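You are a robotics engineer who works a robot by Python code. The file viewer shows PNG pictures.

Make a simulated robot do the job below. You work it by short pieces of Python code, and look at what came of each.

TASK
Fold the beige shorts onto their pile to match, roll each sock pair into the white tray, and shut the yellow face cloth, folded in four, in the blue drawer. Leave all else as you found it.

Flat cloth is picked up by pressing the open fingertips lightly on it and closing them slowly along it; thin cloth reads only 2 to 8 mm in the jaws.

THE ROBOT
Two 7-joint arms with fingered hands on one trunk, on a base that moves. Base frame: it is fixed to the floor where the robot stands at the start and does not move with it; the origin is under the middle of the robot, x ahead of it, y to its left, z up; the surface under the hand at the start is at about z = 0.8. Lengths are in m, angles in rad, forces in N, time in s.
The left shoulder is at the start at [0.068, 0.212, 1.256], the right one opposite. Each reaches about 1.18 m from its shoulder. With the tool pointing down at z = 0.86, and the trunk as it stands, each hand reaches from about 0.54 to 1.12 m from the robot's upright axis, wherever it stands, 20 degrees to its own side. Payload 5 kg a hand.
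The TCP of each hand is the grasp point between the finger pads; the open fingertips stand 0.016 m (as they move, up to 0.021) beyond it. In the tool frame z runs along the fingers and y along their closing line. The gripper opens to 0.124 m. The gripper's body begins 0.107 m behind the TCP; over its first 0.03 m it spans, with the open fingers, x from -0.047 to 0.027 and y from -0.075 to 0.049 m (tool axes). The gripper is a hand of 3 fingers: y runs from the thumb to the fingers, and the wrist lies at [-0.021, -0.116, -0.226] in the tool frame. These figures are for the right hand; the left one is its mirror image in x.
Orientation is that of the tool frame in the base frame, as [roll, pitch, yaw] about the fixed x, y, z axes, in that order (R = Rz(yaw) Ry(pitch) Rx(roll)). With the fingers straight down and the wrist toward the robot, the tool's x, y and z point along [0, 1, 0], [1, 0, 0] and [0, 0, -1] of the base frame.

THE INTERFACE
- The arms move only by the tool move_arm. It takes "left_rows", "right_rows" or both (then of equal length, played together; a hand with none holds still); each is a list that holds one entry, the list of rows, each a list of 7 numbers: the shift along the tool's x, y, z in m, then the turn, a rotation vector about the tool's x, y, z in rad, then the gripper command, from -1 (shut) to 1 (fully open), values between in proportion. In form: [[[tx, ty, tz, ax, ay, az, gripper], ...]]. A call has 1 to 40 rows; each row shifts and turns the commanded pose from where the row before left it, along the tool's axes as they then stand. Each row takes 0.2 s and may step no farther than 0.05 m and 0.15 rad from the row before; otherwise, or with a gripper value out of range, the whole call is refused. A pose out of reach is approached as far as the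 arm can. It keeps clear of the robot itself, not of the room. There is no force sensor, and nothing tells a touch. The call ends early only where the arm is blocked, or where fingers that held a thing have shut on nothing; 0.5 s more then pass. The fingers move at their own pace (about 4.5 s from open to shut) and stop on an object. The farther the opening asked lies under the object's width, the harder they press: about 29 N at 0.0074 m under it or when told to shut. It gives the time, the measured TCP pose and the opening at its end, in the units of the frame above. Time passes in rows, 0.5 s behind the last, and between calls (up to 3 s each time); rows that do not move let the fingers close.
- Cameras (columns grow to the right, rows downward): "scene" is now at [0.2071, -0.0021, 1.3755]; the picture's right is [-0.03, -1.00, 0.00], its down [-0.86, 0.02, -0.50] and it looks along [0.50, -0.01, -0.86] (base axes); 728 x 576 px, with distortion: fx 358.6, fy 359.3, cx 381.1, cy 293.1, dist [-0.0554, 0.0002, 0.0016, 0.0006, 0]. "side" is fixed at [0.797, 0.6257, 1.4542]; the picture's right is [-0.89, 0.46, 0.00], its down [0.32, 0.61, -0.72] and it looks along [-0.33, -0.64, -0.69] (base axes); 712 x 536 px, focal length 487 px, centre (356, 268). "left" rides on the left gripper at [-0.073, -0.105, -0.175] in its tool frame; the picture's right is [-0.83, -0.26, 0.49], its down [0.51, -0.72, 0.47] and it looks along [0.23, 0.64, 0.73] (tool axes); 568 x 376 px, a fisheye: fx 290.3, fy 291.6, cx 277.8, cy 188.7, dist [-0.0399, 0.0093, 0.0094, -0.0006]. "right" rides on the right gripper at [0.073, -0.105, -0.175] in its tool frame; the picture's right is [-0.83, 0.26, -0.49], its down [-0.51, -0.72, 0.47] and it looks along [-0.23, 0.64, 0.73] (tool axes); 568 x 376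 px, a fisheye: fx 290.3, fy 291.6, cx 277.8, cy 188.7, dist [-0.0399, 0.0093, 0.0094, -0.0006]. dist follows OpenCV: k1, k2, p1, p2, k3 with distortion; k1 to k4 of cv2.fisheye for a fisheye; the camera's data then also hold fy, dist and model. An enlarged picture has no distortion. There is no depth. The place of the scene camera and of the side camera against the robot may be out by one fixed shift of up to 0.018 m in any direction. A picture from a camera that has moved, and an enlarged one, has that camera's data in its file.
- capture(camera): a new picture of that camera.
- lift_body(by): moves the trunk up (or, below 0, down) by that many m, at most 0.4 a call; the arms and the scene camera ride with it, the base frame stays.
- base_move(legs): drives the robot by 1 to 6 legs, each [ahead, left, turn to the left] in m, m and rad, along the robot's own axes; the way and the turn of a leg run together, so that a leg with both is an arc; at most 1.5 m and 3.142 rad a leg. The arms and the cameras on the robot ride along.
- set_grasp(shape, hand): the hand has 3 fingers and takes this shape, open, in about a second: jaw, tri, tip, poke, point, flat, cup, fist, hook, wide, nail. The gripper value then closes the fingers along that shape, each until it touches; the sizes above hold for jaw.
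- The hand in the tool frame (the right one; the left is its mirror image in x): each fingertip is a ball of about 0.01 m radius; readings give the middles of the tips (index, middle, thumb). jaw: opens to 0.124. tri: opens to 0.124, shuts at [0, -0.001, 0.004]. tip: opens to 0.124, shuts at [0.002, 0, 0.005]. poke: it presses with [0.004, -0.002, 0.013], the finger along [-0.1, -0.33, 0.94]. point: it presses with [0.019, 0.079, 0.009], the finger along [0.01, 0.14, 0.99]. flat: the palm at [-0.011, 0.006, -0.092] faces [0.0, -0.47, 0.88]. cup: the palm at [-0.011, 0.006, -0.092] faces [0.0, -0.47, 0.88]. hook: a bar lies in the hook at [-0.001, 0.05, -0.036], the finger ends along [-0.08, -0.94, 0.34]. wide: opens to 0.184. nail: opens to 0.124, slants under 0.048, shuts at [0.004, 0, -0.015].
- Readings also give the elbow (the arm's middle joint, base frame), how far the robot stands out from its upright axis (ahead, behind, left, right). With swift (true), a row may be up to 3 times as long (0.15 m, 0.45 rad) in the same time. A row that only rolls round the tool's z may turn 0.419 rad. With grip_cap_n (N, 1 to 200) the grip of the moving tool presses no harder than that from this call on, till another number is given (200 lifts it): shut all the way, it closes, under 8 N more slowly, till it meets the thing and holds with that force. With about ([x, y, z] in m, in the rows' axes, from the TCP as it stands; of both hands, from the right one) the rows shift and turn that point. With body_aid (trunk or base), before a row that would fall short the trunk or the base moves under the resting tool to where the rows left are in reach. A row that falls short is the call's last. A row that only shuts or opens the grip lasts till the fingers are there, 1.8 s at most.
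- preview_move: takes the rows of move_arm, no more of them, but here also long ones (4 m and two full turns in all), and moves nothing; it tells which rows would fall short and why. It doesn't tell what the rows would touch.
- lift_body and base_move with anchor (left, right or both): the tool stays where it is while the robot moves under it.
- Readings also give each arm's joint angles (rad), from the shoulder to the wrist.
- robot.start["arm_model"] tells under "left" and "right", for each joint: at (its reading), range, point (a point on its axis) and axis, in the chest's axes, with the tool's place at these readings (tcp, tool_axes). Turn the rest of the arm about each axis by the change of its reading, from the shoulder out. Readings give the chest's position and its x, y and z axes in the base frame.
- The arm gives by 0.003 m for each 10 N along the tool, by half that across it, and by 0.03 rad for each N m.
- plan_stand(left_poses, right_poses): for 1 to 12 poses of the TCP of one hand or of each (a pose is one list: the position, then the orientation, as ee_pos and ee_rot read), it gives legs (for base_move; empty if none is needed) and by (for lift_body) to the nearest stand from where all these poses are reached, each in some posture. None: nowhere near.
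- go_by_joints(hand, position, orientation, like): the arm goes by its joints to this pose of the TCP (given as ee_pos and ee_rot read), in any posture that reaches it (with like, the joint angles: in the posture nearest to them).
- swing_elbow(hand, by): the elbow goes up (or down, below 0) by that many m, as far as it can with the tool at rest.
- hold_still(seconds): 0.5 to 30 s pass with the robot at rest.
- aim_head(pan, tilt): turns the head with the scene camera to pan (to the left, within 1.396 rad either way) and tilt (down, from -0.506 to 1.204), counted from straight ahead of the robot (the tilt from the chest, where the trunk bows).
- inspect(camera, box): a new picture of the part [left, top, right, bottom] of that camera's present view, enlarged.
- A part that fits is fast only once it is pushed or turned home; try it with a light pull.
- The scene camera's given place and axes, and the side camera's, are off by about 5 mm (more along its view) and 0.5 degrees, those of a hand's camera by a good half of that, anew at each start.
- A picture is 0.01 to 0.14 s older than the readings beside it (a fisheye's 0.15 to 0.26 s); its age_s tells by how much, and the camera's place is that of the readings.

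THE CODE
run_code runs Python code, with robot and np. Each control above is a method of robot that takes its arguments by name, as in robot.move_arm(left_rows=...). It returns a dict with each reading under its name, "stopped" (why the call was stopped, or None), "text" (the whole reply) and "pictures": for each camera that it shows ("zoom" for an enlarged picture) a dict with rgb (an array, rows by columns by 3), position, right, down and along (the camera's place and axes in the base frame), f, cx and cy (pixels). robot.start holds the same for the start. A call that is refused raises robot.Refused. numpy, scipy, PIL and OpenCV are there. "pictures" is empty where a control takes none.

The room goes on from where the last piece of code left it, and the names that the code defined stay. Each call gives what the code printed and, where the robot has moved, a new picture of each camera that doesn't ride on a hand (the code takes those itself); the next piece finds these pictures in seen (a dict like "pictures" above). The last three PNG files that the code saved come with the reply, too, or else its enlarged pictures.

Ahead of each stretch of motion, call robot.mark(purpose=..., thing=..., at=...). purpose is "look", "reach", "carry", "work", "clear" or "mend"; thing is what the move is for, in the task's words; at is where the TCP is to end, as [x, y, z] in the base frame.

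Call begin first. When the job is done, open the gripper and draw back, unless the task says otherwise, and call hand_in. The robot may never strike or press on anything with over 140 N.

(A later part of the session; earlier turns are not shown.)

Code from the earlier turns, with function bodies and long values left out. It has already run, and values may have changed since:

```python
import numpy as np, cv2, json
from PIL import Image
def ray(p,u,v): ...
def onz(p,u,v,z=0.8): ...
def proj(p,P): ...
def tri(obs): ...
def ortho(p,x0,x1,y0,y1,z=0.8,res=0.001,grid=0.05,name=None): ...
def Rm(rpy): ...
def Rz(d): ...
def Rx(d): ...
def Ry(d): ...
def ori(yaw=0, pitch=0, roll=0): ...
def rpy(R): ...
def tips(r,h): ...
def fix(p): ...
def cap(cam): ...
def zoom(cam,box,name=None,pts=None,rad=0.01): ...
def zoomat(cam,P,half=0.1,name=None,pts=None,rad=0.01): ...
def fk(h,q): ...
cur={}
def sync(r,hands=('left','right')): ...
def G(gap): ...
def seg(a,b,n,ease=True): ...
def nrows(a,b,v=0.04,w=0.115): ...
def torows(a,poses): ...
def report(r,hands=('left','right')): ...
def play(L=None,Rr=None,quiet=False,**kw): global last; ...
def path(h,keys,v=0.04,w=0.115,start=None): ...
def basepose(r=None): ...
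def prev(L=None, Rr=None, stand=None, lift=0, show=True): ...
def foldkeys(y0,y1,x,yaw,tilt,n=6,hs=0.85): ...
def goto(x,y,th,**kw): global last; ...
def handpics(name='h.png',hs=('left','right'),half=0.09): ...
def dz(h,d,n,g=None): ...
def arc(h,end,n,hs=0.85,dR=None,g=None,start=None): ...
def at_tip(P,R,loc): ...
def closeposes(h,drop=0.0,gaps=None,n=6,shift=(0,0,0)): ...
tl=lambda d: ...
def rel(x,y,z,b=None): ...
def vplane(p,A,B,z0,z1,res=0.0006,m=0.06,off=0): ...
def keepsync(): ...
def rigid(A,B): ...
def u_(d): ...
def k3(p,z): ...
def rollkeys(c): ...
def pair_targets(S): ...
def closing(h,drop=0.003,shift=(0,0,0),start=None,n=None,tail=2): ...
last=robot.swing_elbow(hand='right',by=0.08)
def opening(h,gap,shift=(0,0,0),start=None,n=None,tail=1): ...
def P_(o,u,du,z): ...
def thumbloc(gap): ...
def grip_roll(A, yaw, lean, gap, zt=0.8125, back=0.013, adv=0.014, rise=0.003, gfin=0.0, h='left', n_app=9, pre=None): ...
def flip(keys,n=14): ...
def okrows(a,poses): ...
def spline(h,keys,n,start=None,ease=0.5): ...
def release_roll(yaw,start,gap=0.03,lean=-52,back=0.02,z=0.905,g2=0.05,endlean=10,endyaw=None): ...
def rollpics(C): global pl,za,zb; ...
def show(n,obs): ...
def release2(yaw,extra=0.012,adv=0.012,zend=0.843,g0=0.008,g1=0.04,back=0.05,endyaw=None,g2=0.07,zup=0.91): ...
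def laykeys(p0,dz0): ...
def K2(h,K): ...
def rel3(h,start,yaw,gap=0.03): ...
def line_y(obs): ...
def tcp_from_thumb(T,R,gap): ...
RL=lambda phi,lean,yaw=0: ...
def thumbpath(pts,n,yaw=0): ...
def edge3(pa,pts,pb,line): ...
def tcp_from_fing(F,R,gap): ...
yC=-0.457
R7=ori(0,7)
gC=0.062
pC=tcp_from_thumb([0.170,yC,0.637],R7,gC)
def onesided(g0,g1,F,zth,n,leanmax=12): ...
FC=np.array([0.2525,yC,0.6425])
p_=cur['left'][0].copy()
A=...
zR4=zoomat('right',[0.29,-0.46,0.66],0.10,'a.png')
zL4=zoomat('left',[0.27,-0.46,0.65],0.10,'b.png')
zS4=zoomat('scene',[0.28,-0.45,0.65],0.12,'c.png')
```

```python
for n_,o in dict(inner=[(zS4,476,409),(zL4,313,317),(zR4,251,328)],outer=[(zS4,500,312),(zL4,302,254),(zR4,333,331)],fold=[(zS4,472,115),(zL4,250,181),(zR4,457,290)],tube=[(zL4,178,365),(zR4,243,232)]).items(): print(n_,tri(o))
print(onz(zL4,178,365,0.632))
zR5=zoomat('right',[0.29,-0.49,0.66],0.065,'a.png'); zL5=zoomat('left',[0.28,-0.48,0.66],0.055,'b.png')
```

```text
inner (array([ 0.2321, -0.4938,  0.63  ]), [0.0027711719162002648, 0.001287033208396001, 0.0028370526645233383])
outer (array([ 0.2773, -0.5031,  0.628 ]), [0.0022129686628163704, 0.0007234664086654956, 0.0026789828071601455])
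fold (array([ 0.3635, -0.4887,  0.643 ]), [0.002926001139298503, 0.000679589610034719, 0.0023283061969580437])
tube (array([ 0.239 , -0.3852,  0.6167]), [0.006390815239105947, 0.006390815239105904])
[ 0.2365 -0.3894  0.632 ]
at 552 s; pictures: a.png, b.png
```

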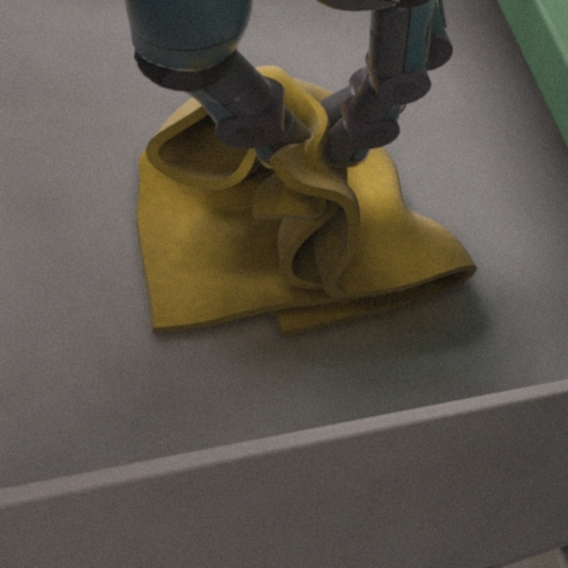

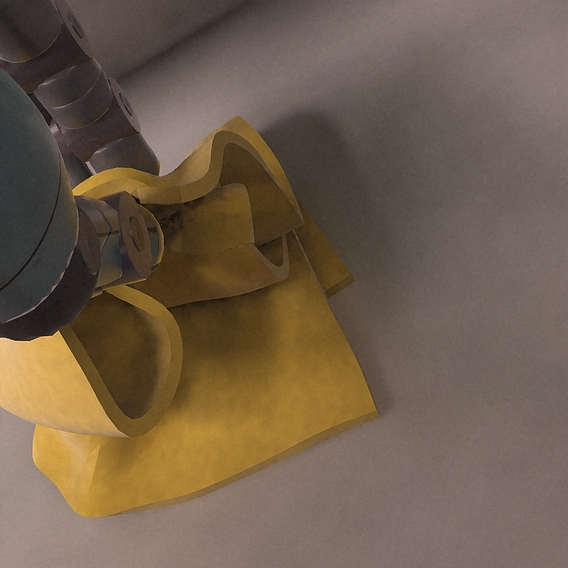

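```python
robot.mark(purpose='mend',thing='yellow face cloth',at=[0.135,yC,0.885])
A=spline('left',[(np.array([0.272,yC,0.77]),ori(0,15),-1),(np.array([0.24,yC,0.85]),ori(0,8),-1),(np.array([0.18,yC,0.882]),ori(0,3),-1),(np.array([0.135,yC,0.885]),ori(0,0),-1)],18)
t=prev(L=A)
if t.startswith('every'):
    play(L=A)
    zR4=zoomat('right',[0.14,-0.45,0.76],0.17,'a.png'); zD4=zoomat('side',[0.14,-0.45,0.76],0.17,'b.png'); zL4=zoomat('left',[0.135,-0.45,0.78],0.13,'c.png')
```

```text
left hand would fall short: row 18 (row 18: joint 4 at its end (1 is at the shoulder); short by 0.004 m and 0.0 rad; no clear posture reaches the last pose from here; it does with the base 0.0 m ahead and 0.1 to the left; it does with the tool turned by [0.0, 0.262, 0.0] rad about the base axes; with body_aid the robot looks for a place from which the rows are in reach)
at 552 s; pictures: scene, side
```

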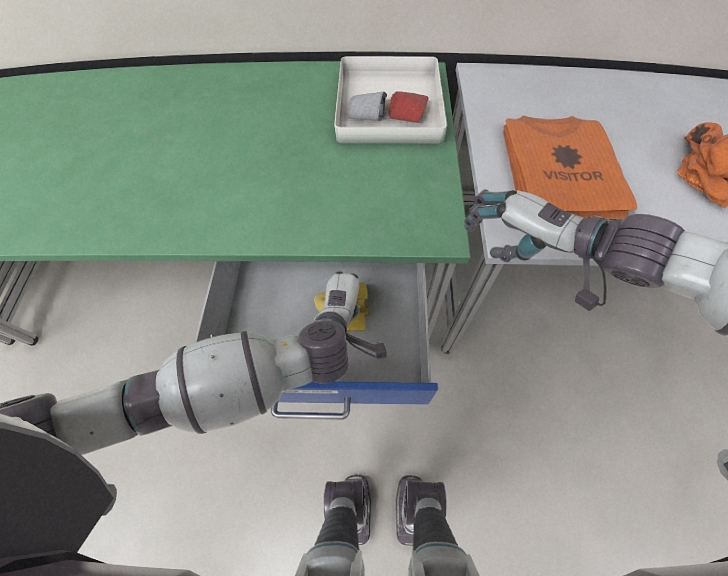

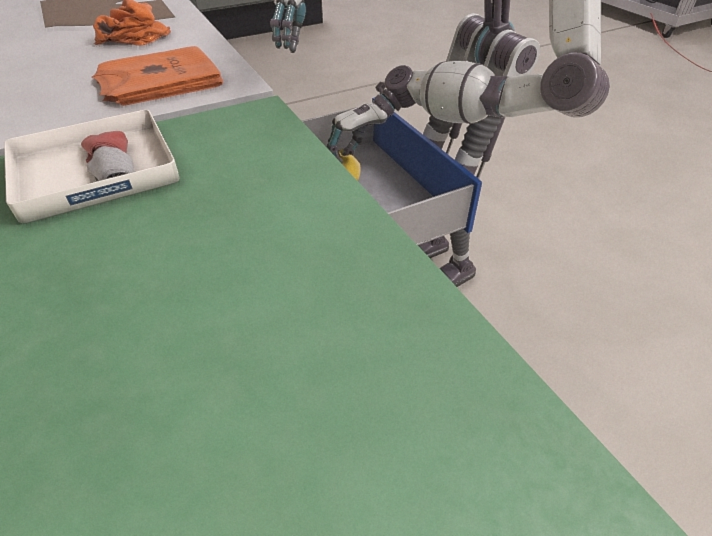

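```python
A=spline('left',[(np.array([0.272,yC,0.77]),ori(0,15),-1),(np.array([0.24,yC,0.85]),ori(0,6),-1),(np.array([0.19,yC,0.882]),ori(0,-2),-1),(np.array([0.145,yC,0.885]),ori(0,-8),-1)],18)
t=prev(L=A)
if t.startswith('every'):
    play(L=A)
    zR4=zoomat('right',[0.14,-0.45,0.76],0.17,'a.png'); zD4=zoomat('side',[0.14,-0.45,0.76],0.17,'b.png'); zL4=zoomat('left',[0.135,-0.45,0.78],0.13,'c.png')
```

```text
every row is in reach
t 559.4 stopped None base [-0.2185, -0.5545, 0.007] chest [-0.2207, -0.5497, 1.3702]
left pos [ 0.1447 -0.4579  0.8849] err mm [-0.3 -0.9 -0.1] rot [-0.002 -0.002  0.002] gap 0.0024 tipz [0.8804 0.8796 0.8838] elbow [-0.0491, -0.0141, 1.0471] q [0.588, 0.805, -1.129, 2.473, 0.223, -1.681, 1.285]
at 560 s; pictures: scene, side, a.png, b.png, c.png
```

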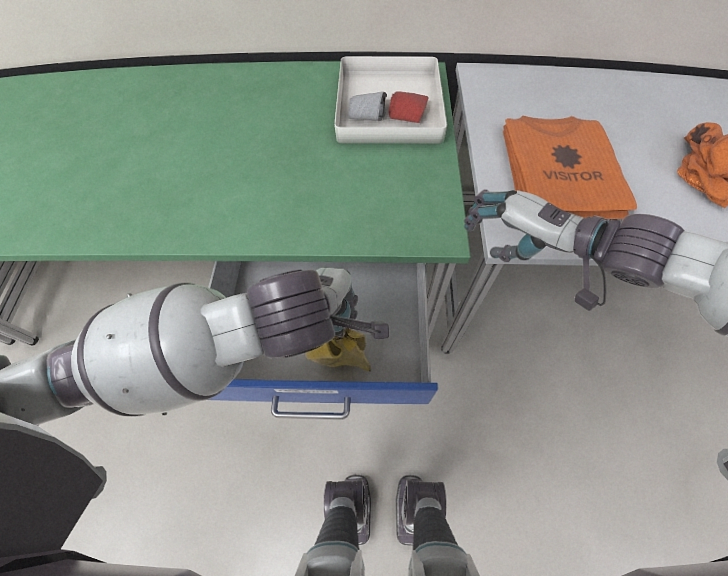

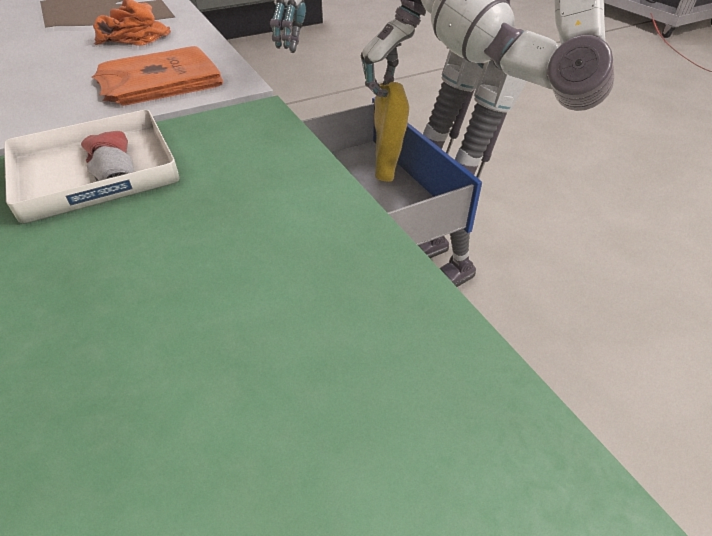

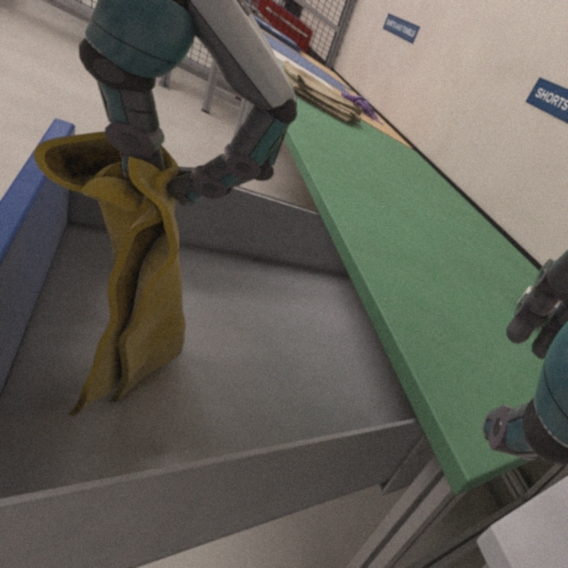

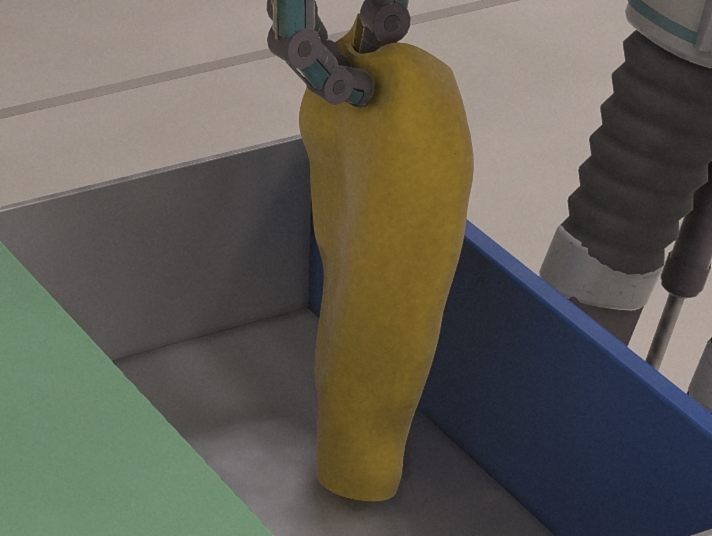

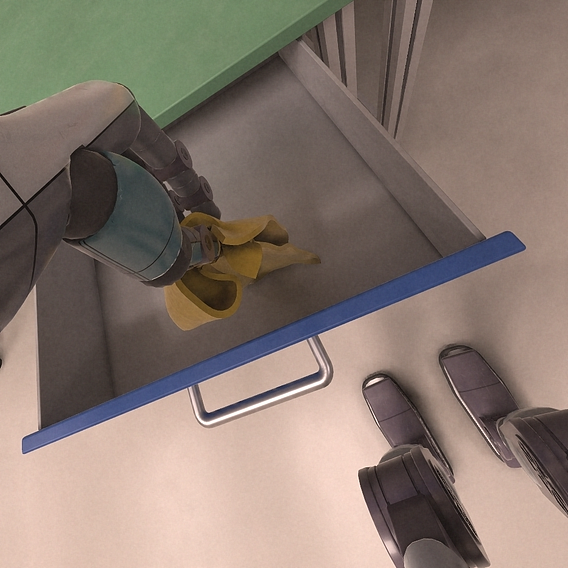

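```python
zR5=zoomat('right',[0.135,-0.46,0.65],0.08,'a.png'); zS5=zoomat('scene',[0.135,-0.46,0.66],0.10,'b.png'); zL5=zoomat('left',[0.135,-0.47,0.68],0.10,'c.png')
print(tri([(zR4,72,413),(zL4,321,261)]), tri([(zR4,178,355),(zD4,345,497)]))
```

```text
(array([ 0.1137, -0.5134,  0.6722]), [0.003894641247893405, 0.0038946412478933915]) (array([ 0.1739, -0.4045,  0.6321]), [0.003722157257044963, 0.003722157257044989])
at 562 s; pictures: a.png, b.png, c.png
```

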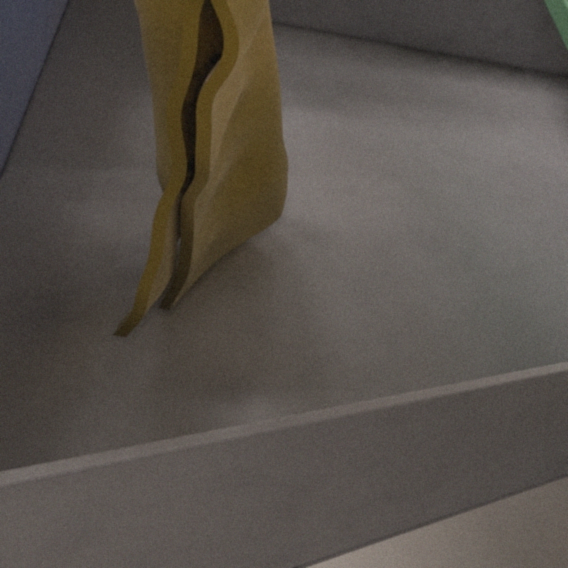

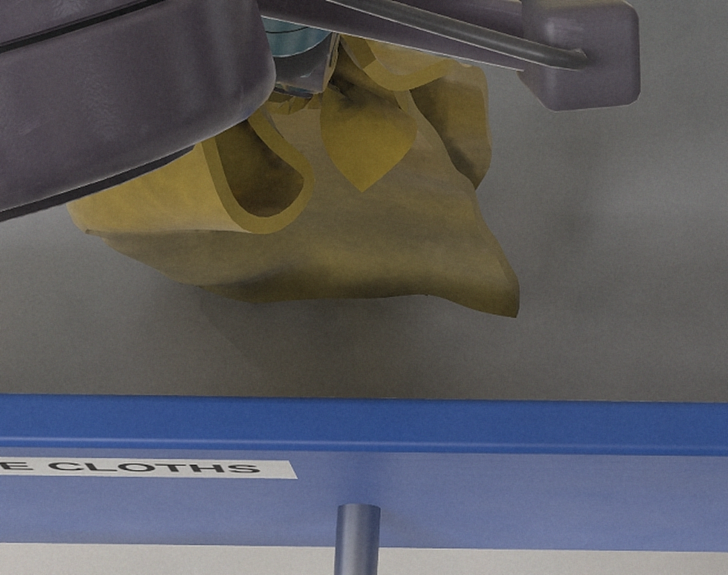

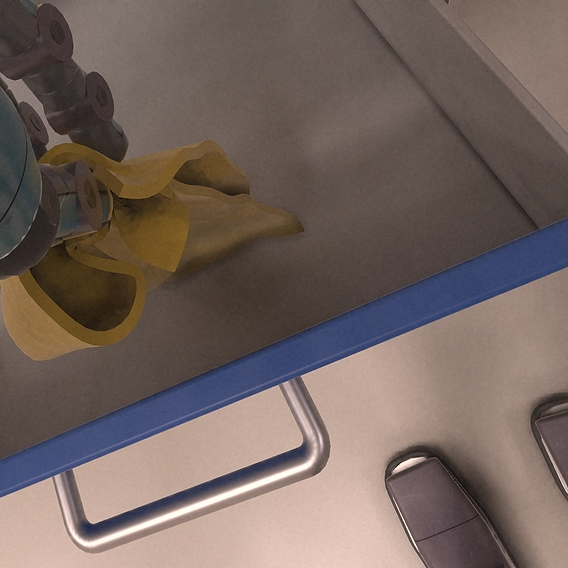

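```python
robot.mark(purpose='work',thing='yellow face cloth',at=[0.305,yC,0.765])
A=spline('left',[(np.array([0.18,yC,0.872]),ori(0,-3,4),-1),(np.array([0.24,yC,0.85]),ori(0,5,8),-1),(np.array([0.30,yC,0.822]),ori(0,14,8),-1),(np.array([0.316,yC,0.795]),ori(0,20,6),-1),(np.array([0.312,yC,0.762]),ori(0,24,4),-1)],18)
t=prev(L=A)
if t.startswith('every'):
    play(L=A)
    zR4=zoomat('right',[0.25,-0.45,0.68],0.13,'a.png'); zD4=zoomat('side',[0.24,-0.45,0.70],0.15,'b.png'); zL4=zoomat('left',[0.26,-0.45,0.68],0.13,'c.png')
```

```text
every row is in reach
t 566.3 stopped None base [-0.2184, -0.5545, 0.007] chest [-0.2212, -0.5497, 1.3706]
left pos [ 0.3118 -0.4574  0.7631] err mm [-0.2 -0.4  1.1] rot [0.001 0.    0.004] gap 0.0 tipz [0.76   0.7632 0.7567] elbow [-0.0519, -0.052, 1.0132] q [0.555, 0.709, -1.283, 2.002, -0.522, -1.26, 1.482]
at 567 s; pictures: scene, side, a.png, b.png, c.png
```

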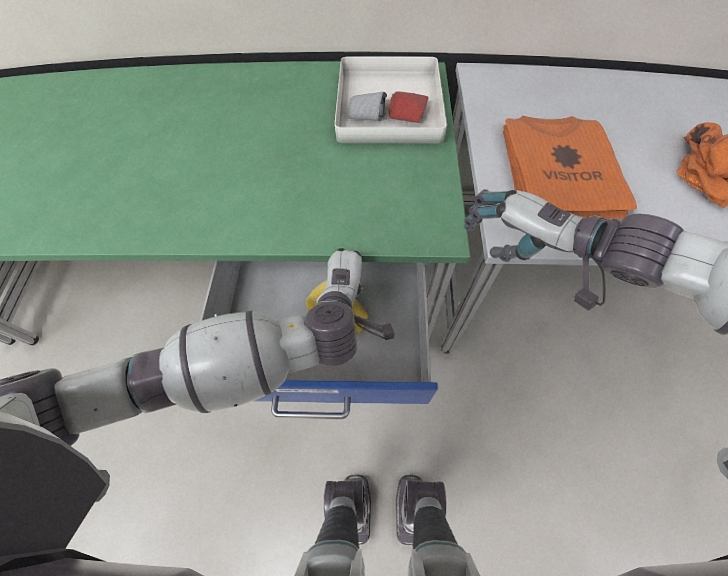

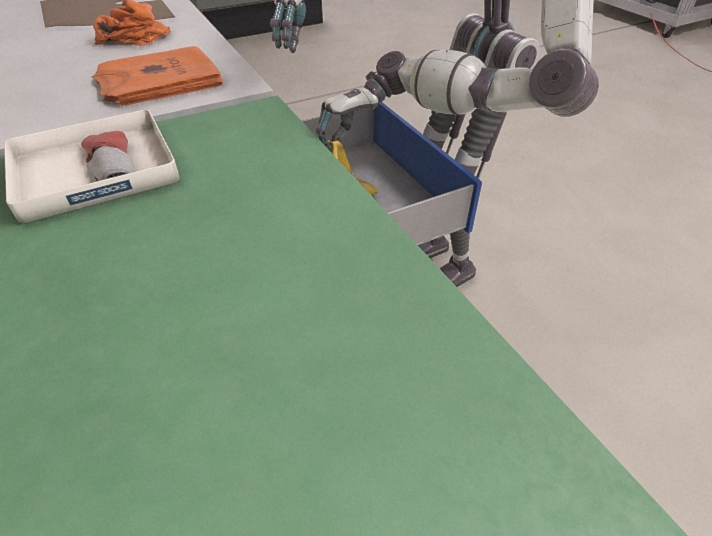

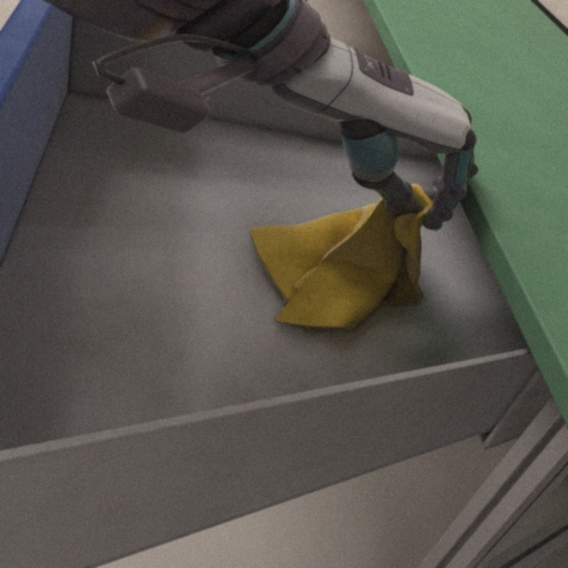

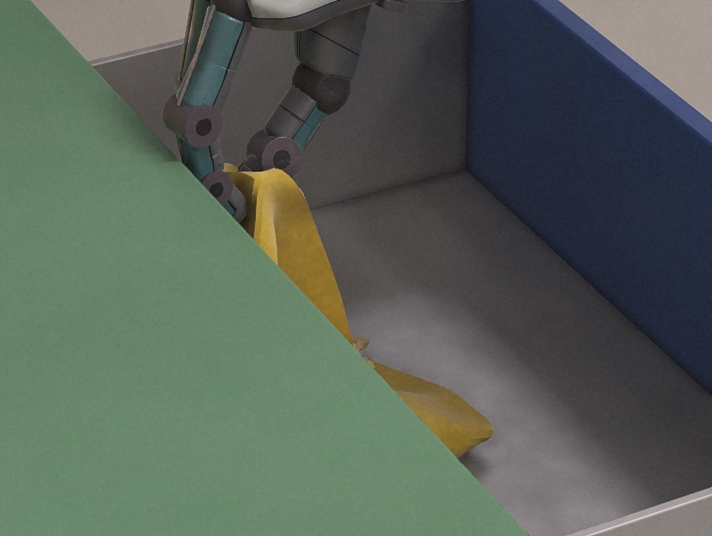

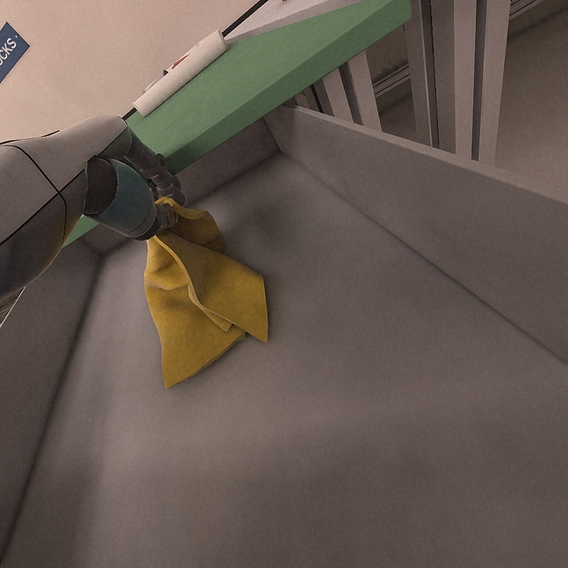

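```python
zR5=zoomat('right',[0.28,-0.45,0.68],0.085,'a.png'); zL5=zoomat('left',[0.275,-0.45,0.68],0.075,'b.png'); zS5=zoomat('scene',[0.27,-0.44,0.68],0.11,'c.png')
```

```text
at 567 s; pictures: a.png, b.png, c.png
```

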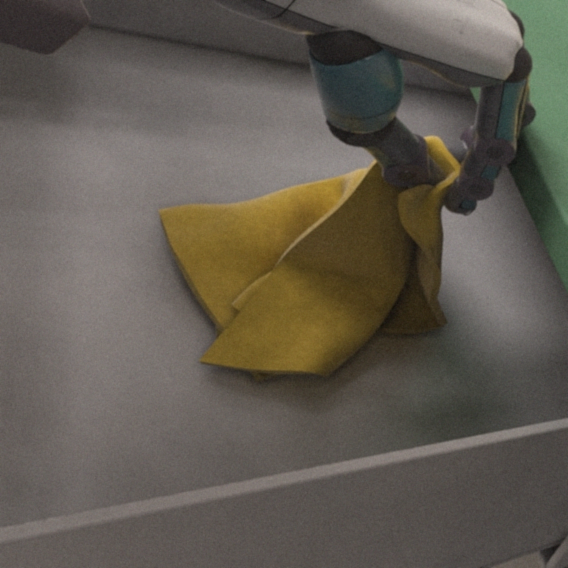

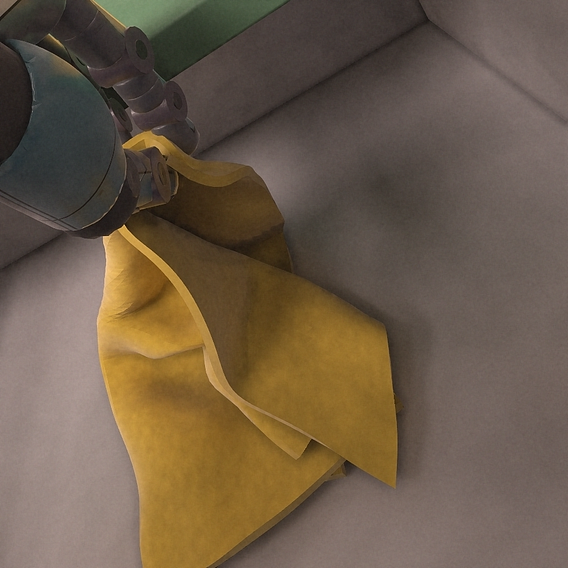

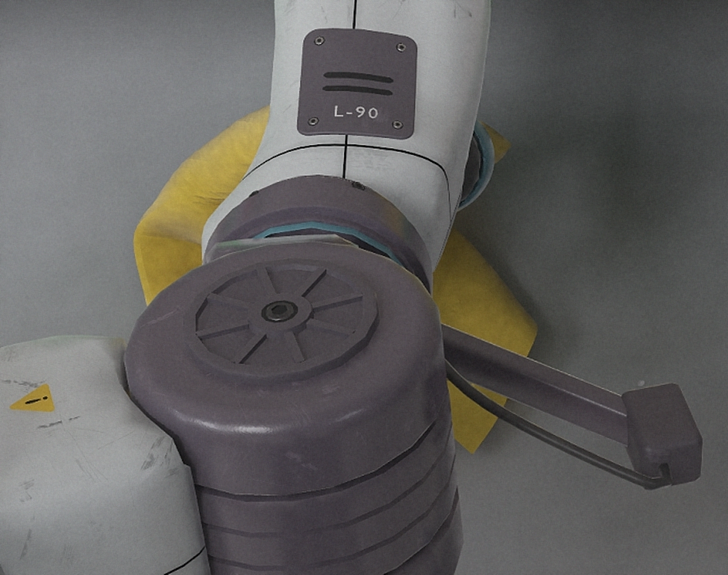

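```python
def frame(z,x):
    z=np.array(z,float); z/=np.linalg.norm(z); x=np.array(x,float); x-=z*(x@z); x/=np.linalg.norm(x); return np.stack([x,np.cross(z,x),z],1)
for lean in (0,15,30):
    print(lean,prev(L=[(np.array([0.29,yC,0.86]),ori(0,20)),(np.array([0.30,-0.44,1.05]),ori(0,lean)),(np.array([0.42,-0.42,1.19]),ori(0,lean))],show=False)[:300])
for hd in (20,50,80,100):
    for el in (0,-15,15):
        d=u_(hd)*np.cos(np.radians(el))+[0,0,np.sin(np.radians(el))]
        Rg=frame(d,[0,0,-1])
        print(hd,el,prev(Rr=[(np.array([0.40,-0.47,0.96])-0.08*d,Rg),(np.array([0.40,-0.47,0.96]),Rg)],show=False)[:200])
```

```text
0 every row is in reach
15 every row is in reach
30 left hand would fall short: row 2 (row 2: joint 4 at its end (1 is at the shoulder); short by 0.011 m and 0.017 rad; another posture of the arm reaches the last pose; with body_aid the robot looks for a place from which the rows are in reach)
20 0 every row is in reach
20 -15 every row is in reach
20 15 every row is in reach
50 0 every row is in reach
50 -15 every row is in reach
50 15 every row is in reach
80 0 every row is in reach
80 -15 every row is in reach
80 15 every row is in reach
100 0 every row is in reach
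100 -15 every row is in reach
100 15 every row is in reach
at 567 s; pictures: scene, side
```

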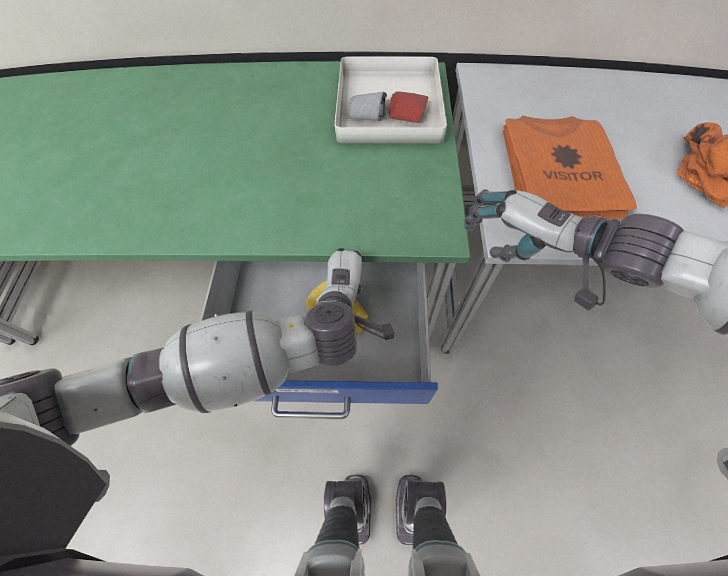

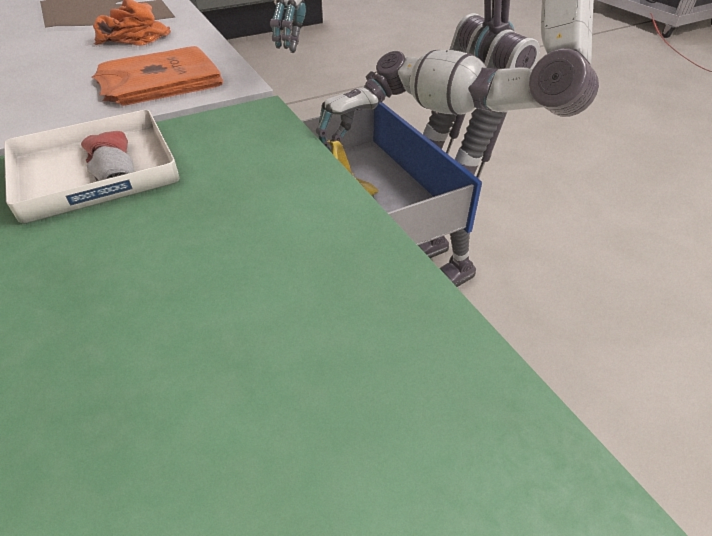

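```python
robot.mark(purpose='mend',thing='yellow face cloth',at=[0.43,-0.43,1.18])
A=spline('left',[(np.array([0.295,yC,0.83]),ori(0,18),-1),(np.array([0.295,-0.45,1.0]),ori(0,8),-1),(np.array([0.335,-0.44,1.14]),ori(0,0),-1),(np.array([0.43,-0.43,1.18]),ori(0,-5),-1)],24)
t=prev(L=A)
if t.startswith('every'):
    play(L=A)
    zR4=zoomat('right',[0.42,-0.43,1.0],0.2,'a.png'); zD4=zoomat('side',[0.42,-0.43,0.98],0.2,'b.png'); zS4=zoomat('scene',[0.42,-0.43,0.98],0.18,'c.png')
```

```text
every row is in reach
t 571.9 stopped None base [-0.2185, -0.5545, 0.007] chest [-0.2207, -0.5497, 1.3705]
left pos [ 0.4298 -0.4306  1.1806] err mm [-0.2 -0.6  0.6] rot [0.002 0.002 0.001] gap 0.0 tipz [1.1756 1.1749 1.1779] elbow [0.1559, -0.062, 1.2079] q [1.271, 0.665, -0.867, 2.04, 0.857, -1.813, 0.99]
at 572 s; pictures: scene, side, a.png, b.png, c.png
```

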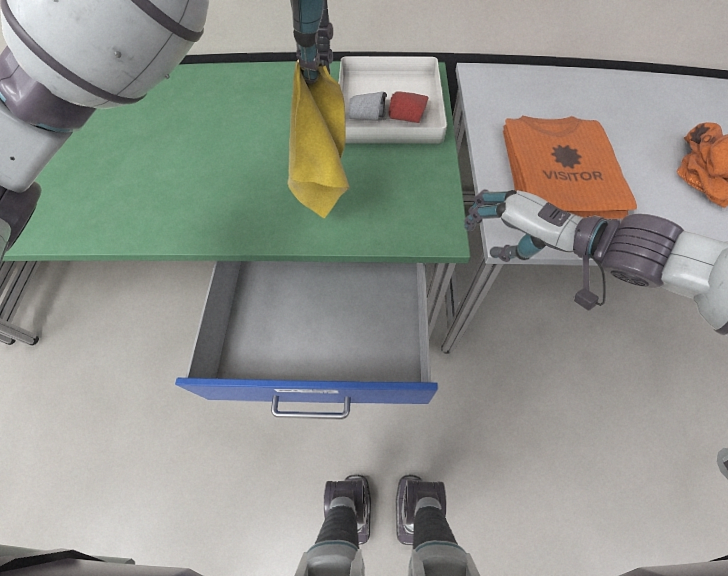

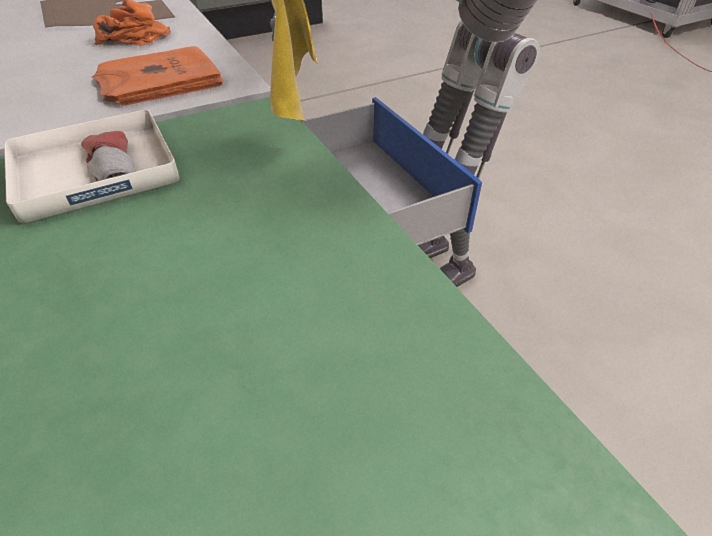

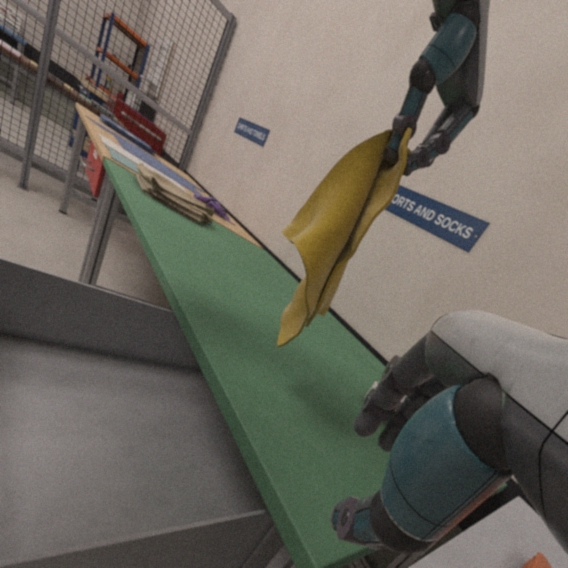

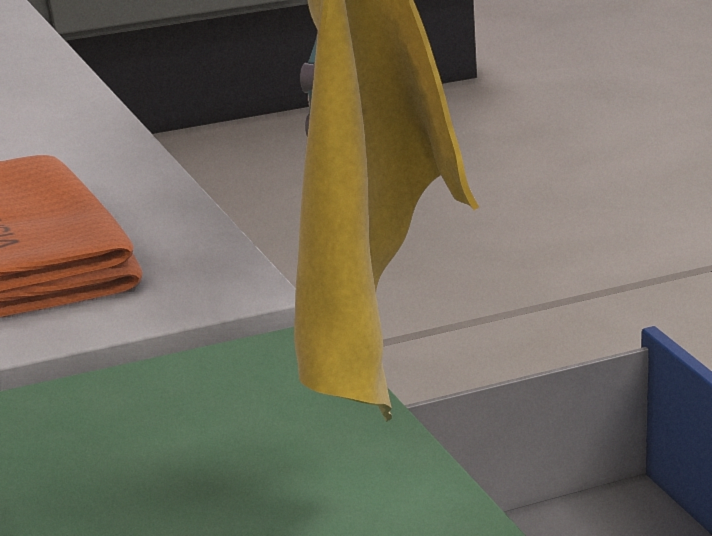

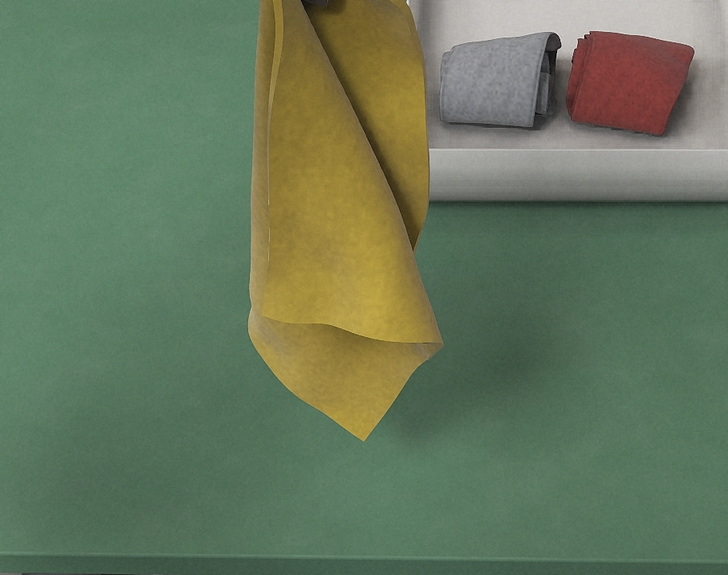

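```python
print('C2',tri([(zS4,264,317),(zD4,477,206),(zR4,283,232)])); print('bottom',tri([(zS4,363,441),(zD4,390,419),(zR4,279,345)]))
zR5=zoomat('right',[0.43,-0.44,0.96],0.10,'a.png'); zR6=zoomat('right',[0.43,-0.44,1.1],0.10,'b.png'); zL5=zoomat('left',[0.43,-0.44,1.08],0.11,'c.png')
```

```text
C2 (array([ 0.3566, -0.3804,  1.0239]), [0.003022779954223256, 0.006340220711100742, 0.00431037377470218])
bottom (array([ 0.4122, -0.4119,  0.8689]), [0.010312230874028225, 0.0009234125174530012, 0.009506834151903848])
at 576 s; pictures: a.png, b.png, c.png
```

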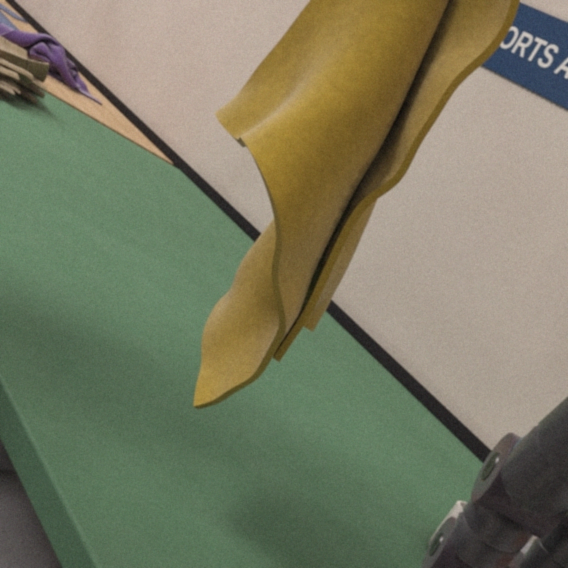

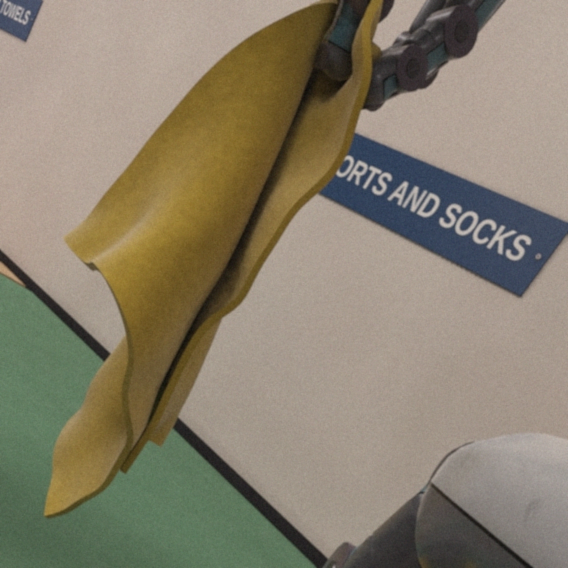

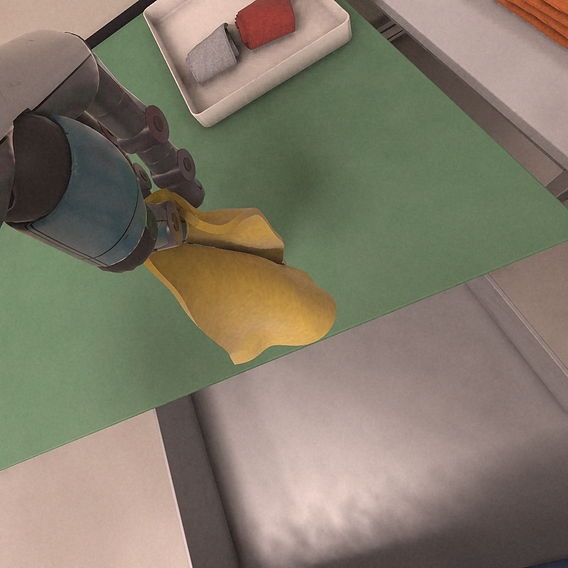

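```python
zS5=zoomat('scene',[0.42,-0.43,1.05],0.16,'a.png'); zD5=zoomat('side',[0.40,-0.42,0.98],0.13,'b.png'); zR5=zoomat('right',[0.41,-0.44,1.04],0.14,'c.png')
P0=np.array(last['left_ee_pos'])
o,d=ray(zR6,122,472)
for s in np.arange(0.40,0.60,0.02): P=o+d/np.linalg.norm(d)*s; print(round(s,2),np.round(P,3),round(np.linalg.norm(P-P0),3),np.round(proj(zS5,P)[0]))
print(prev(L=[(np.array([0.42,-0.43,1.18]),ori(-60,0)),(np.array([0.36,-0.43,1.17]),ori(-135,0))],show=False)[:300])
for hd in (100,120,140):
    d=u_(hd); Rg=frame(d,[0,0,1]); print(hd,prev(Rr=[(np.array([0.43,-0.43,1.0])-0.08*d,Rg),(np.array([0.43,-0.43,1.0]),Rg),(np.array([0.57,-0.45,1.08]),ori(90,0)),(np.array([0.57,-0.3,0.94]),ori(90,10)),(np.array([0.57,-0.45,0.83]),ori(90,45))],show=False)[:200])
```

```text
0.4 [ 0.369 -0.507  0.949] 0.252 [520. 503.]
0.42 [ 0.381 -0.492  0.944] 0.249 [495. 492.]
0.44 [ 0.393 -0.476  0.939] 0.249 [471. 482.]
0.46 [ 0.405 -0.461  0.934] 0.25 [448. 472.]
0.48 [ 0.417 -0.446  0.929] 0.252 [425. 463.]
0.5 [ 0.43  -0.431  0.925] 0.256 [403. 453.]
0.52 [ 0.442 -0.415  0.92 ] 0.262 [382. 444.]
0.54 [ 0.454 -0.4    0.915] 0.268 [361. 435.]
0.56 [ 0.466 -0.385  0.91 ] 0.277 [341. 427.]
0.58 [ 0.478 -0.37   0.905] 0.286 [321. 418.]
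every row is in reach
100 every row is in reach
120 every row is in reach
140 every row is in reach
at 578 s; pictures: scene, side, a.png, b.png, c.png
```

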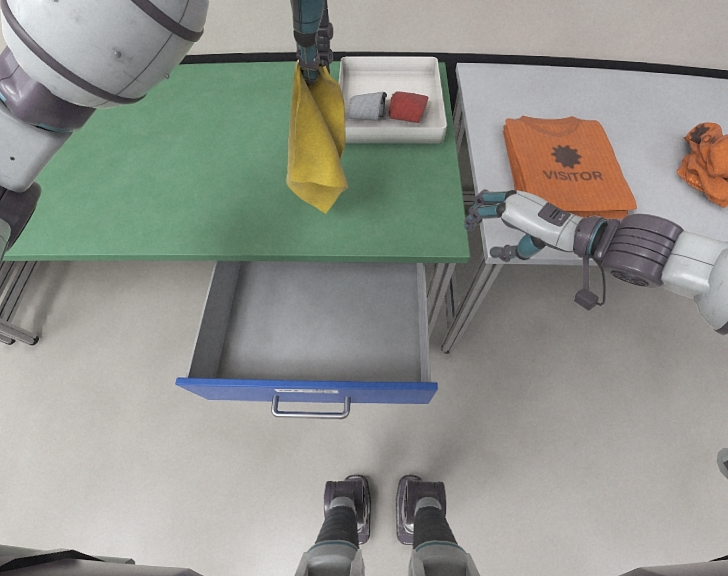

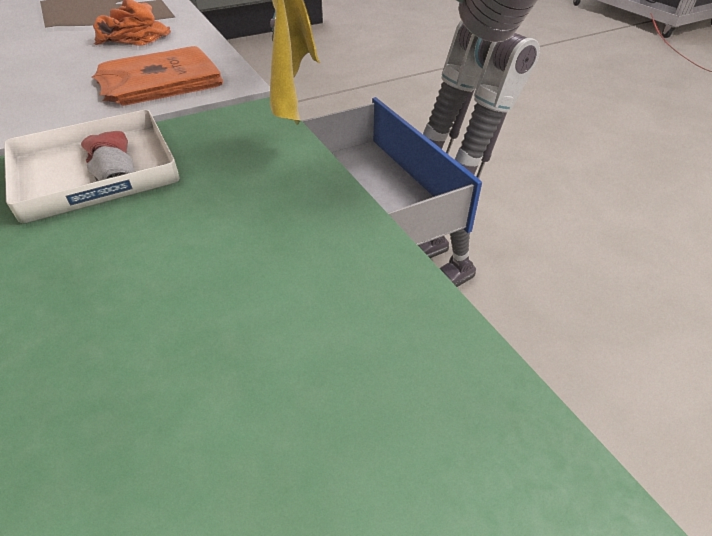

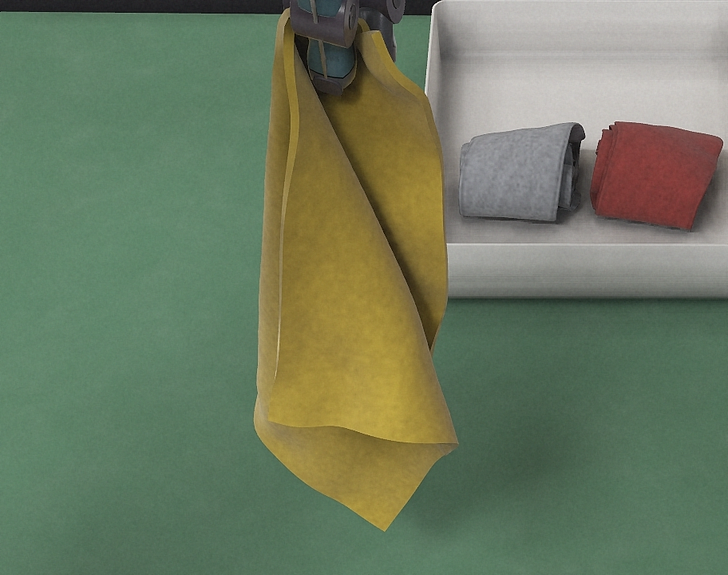

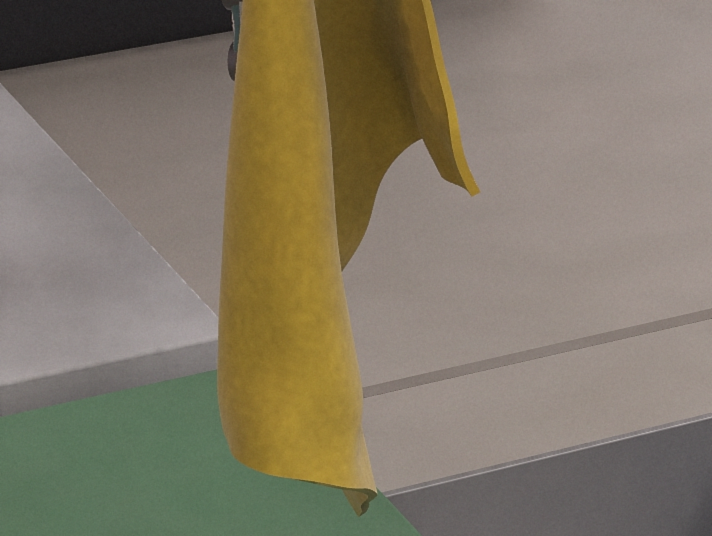

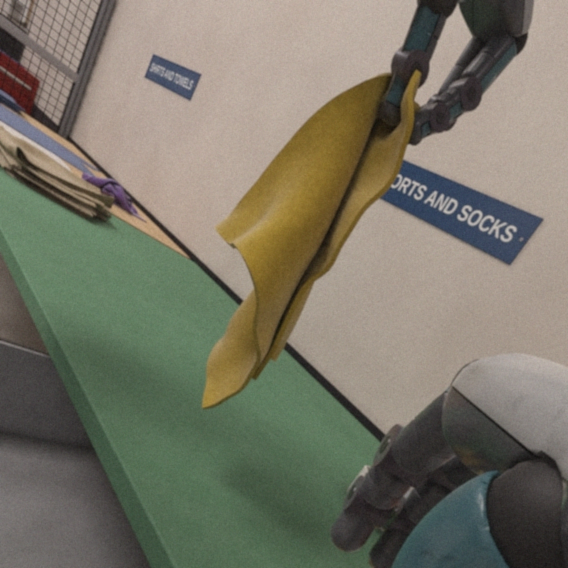

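```python
PL=np.array([0.36,-0.40,1.18]); Q=Rz(-145); C2p=PL+Q@(np.array([0.357,-0.38,1.024])-P0); print(C2p)
Rg=frame(u_(135),[0,0,1])
AL=spline('left',[(np.array([0.40,-0.415,1.18]),ori(-70,-5),-1),(PL,ori(-145,-5),-1)],24)
AR=spline('right',[(np.array([0.42,-0.66,1.02]),frame(u_(95)-[0,0,0.8],[-0.6,0,1]),G(0.055)),(C2p+[0,0,0.03]-0.11*u_(135),Rg,G(0.06))],24)
n=max(len(AL),len(AR)); AL+=[AL[-1]]*(n-len(AL)); AR+=[AR[-1]]*(n-len(AR))
for a in AR[::3]:
    print(np.round(a[0],3),'wrist',np.round(a[0]+a[1]@[-0.021,-0.116,-0.226],3),'cam',np.round(a[0]+a[1]@[0.073,-0.105,-0.175],3))
t=prev(L=AL,Rr=AR)
```

```text
[ 0.4487 -0.3997  1.0234]
[ 0.308 -0.727  0.946] wrist [ 0.188 -0.901  1.089] cam [ 0.139 -0.812  1.053]
[ 0.339 -0.715  0.969] wrist [ 0.235 -0.907  1.1  ] cam [ 0.183 -0.816  1.081]
[ 0.377 -0.694  0.996] wrist [ 0.294 -0.908  1.107] cam [ 0.238 -0.816  1.109]
[ 0.415 -0.665  1.018] wrist [ 0.351 -0.899  1.097] cam [ 0.296 -0.811  1.126]
[ 0.449 -0.628  1.032] wrist [ 0.426 -0.874  1.095] cam [ 0.371 -0.796  1.145]
[ 0.48  -0.584  1.043] wrist [ 0.496 -0.835  1.086] cam [ 0.446 -0.768  1.153]
[ 0.503 -0.538  1.05 ] wrist [ 0.552 -0.788  1.067] cam [ 0.509 -0.732  1.148]
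[ 0.52  -0.498  1.053] wrist [ 0.589 -0.743  1.045] cam [ 0.556 -0.695  1.135]
every row is in reach
at 578 s; pictures: scene, side
```

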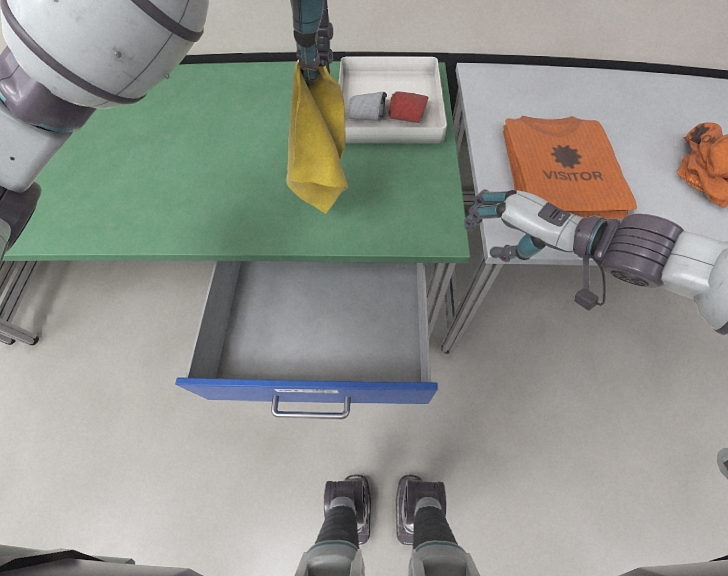

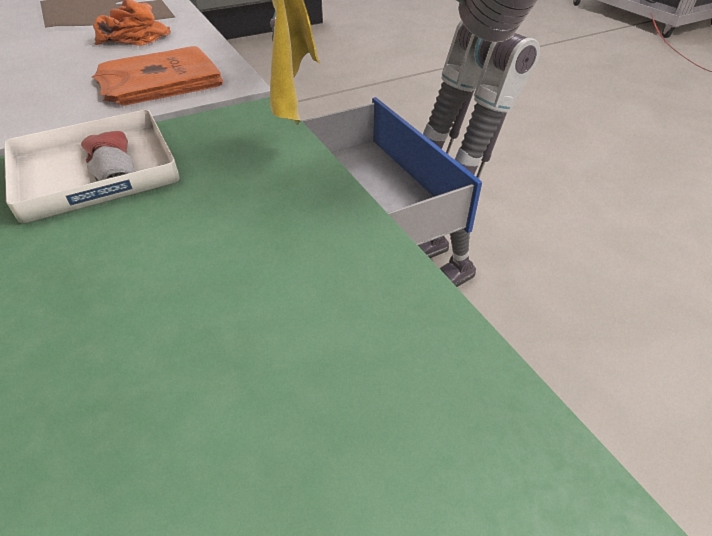

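```python
robot.mark(purpose='reach',thing='yellow face cloth',at=[float(v) for v in C2p])
play(L=AL,Rr=AR)
zS5=zoomat('scene',C2p,0.16,'a.png'); zD5=zoomat('side',C2p-[0,0,0.03],0.13,'b.png'); zR5=zoomat('right',C2p,0.14); zL5=zoomat('left',C2p,0.12)
Image.fromarray(np.hstack([zL5['rgb'],zR5['rgb']])).save('c.png')
```

```text
t 583.1 stopped None base [-0.2184, -0.5545, 0.007] chest [-0.2204, -0.5495, 1.3701]
left pos [ 0.3599 -0.4004  1.1807] err mm [-0.1 -0.4  0.7] rot [ 0.003 -0.004  0.002] gap 0.0 tipz [1.1753 1.1762 1.1791] elbow [0.169, -0.044, 1.29] q [1.504, 0.719, -1.127, 1.723, 2.002, -1.84, -1.428]
right pos [ 0.5263 -0.4777  1.0534] err mm [-0.1 -0.2  0. ] rot [-0.001 -0.004 -0.002] gap 0.0592 tipz [1.0624 1.0379 1.054 ] elbow [0.2579, -0.866, 1.2669] q [1.58, 0.29, -2.182, 0.831, 0.555, 1.278, 2.519]
at 584 s; pictures: scene, side, a.png, b.png, c.png
```

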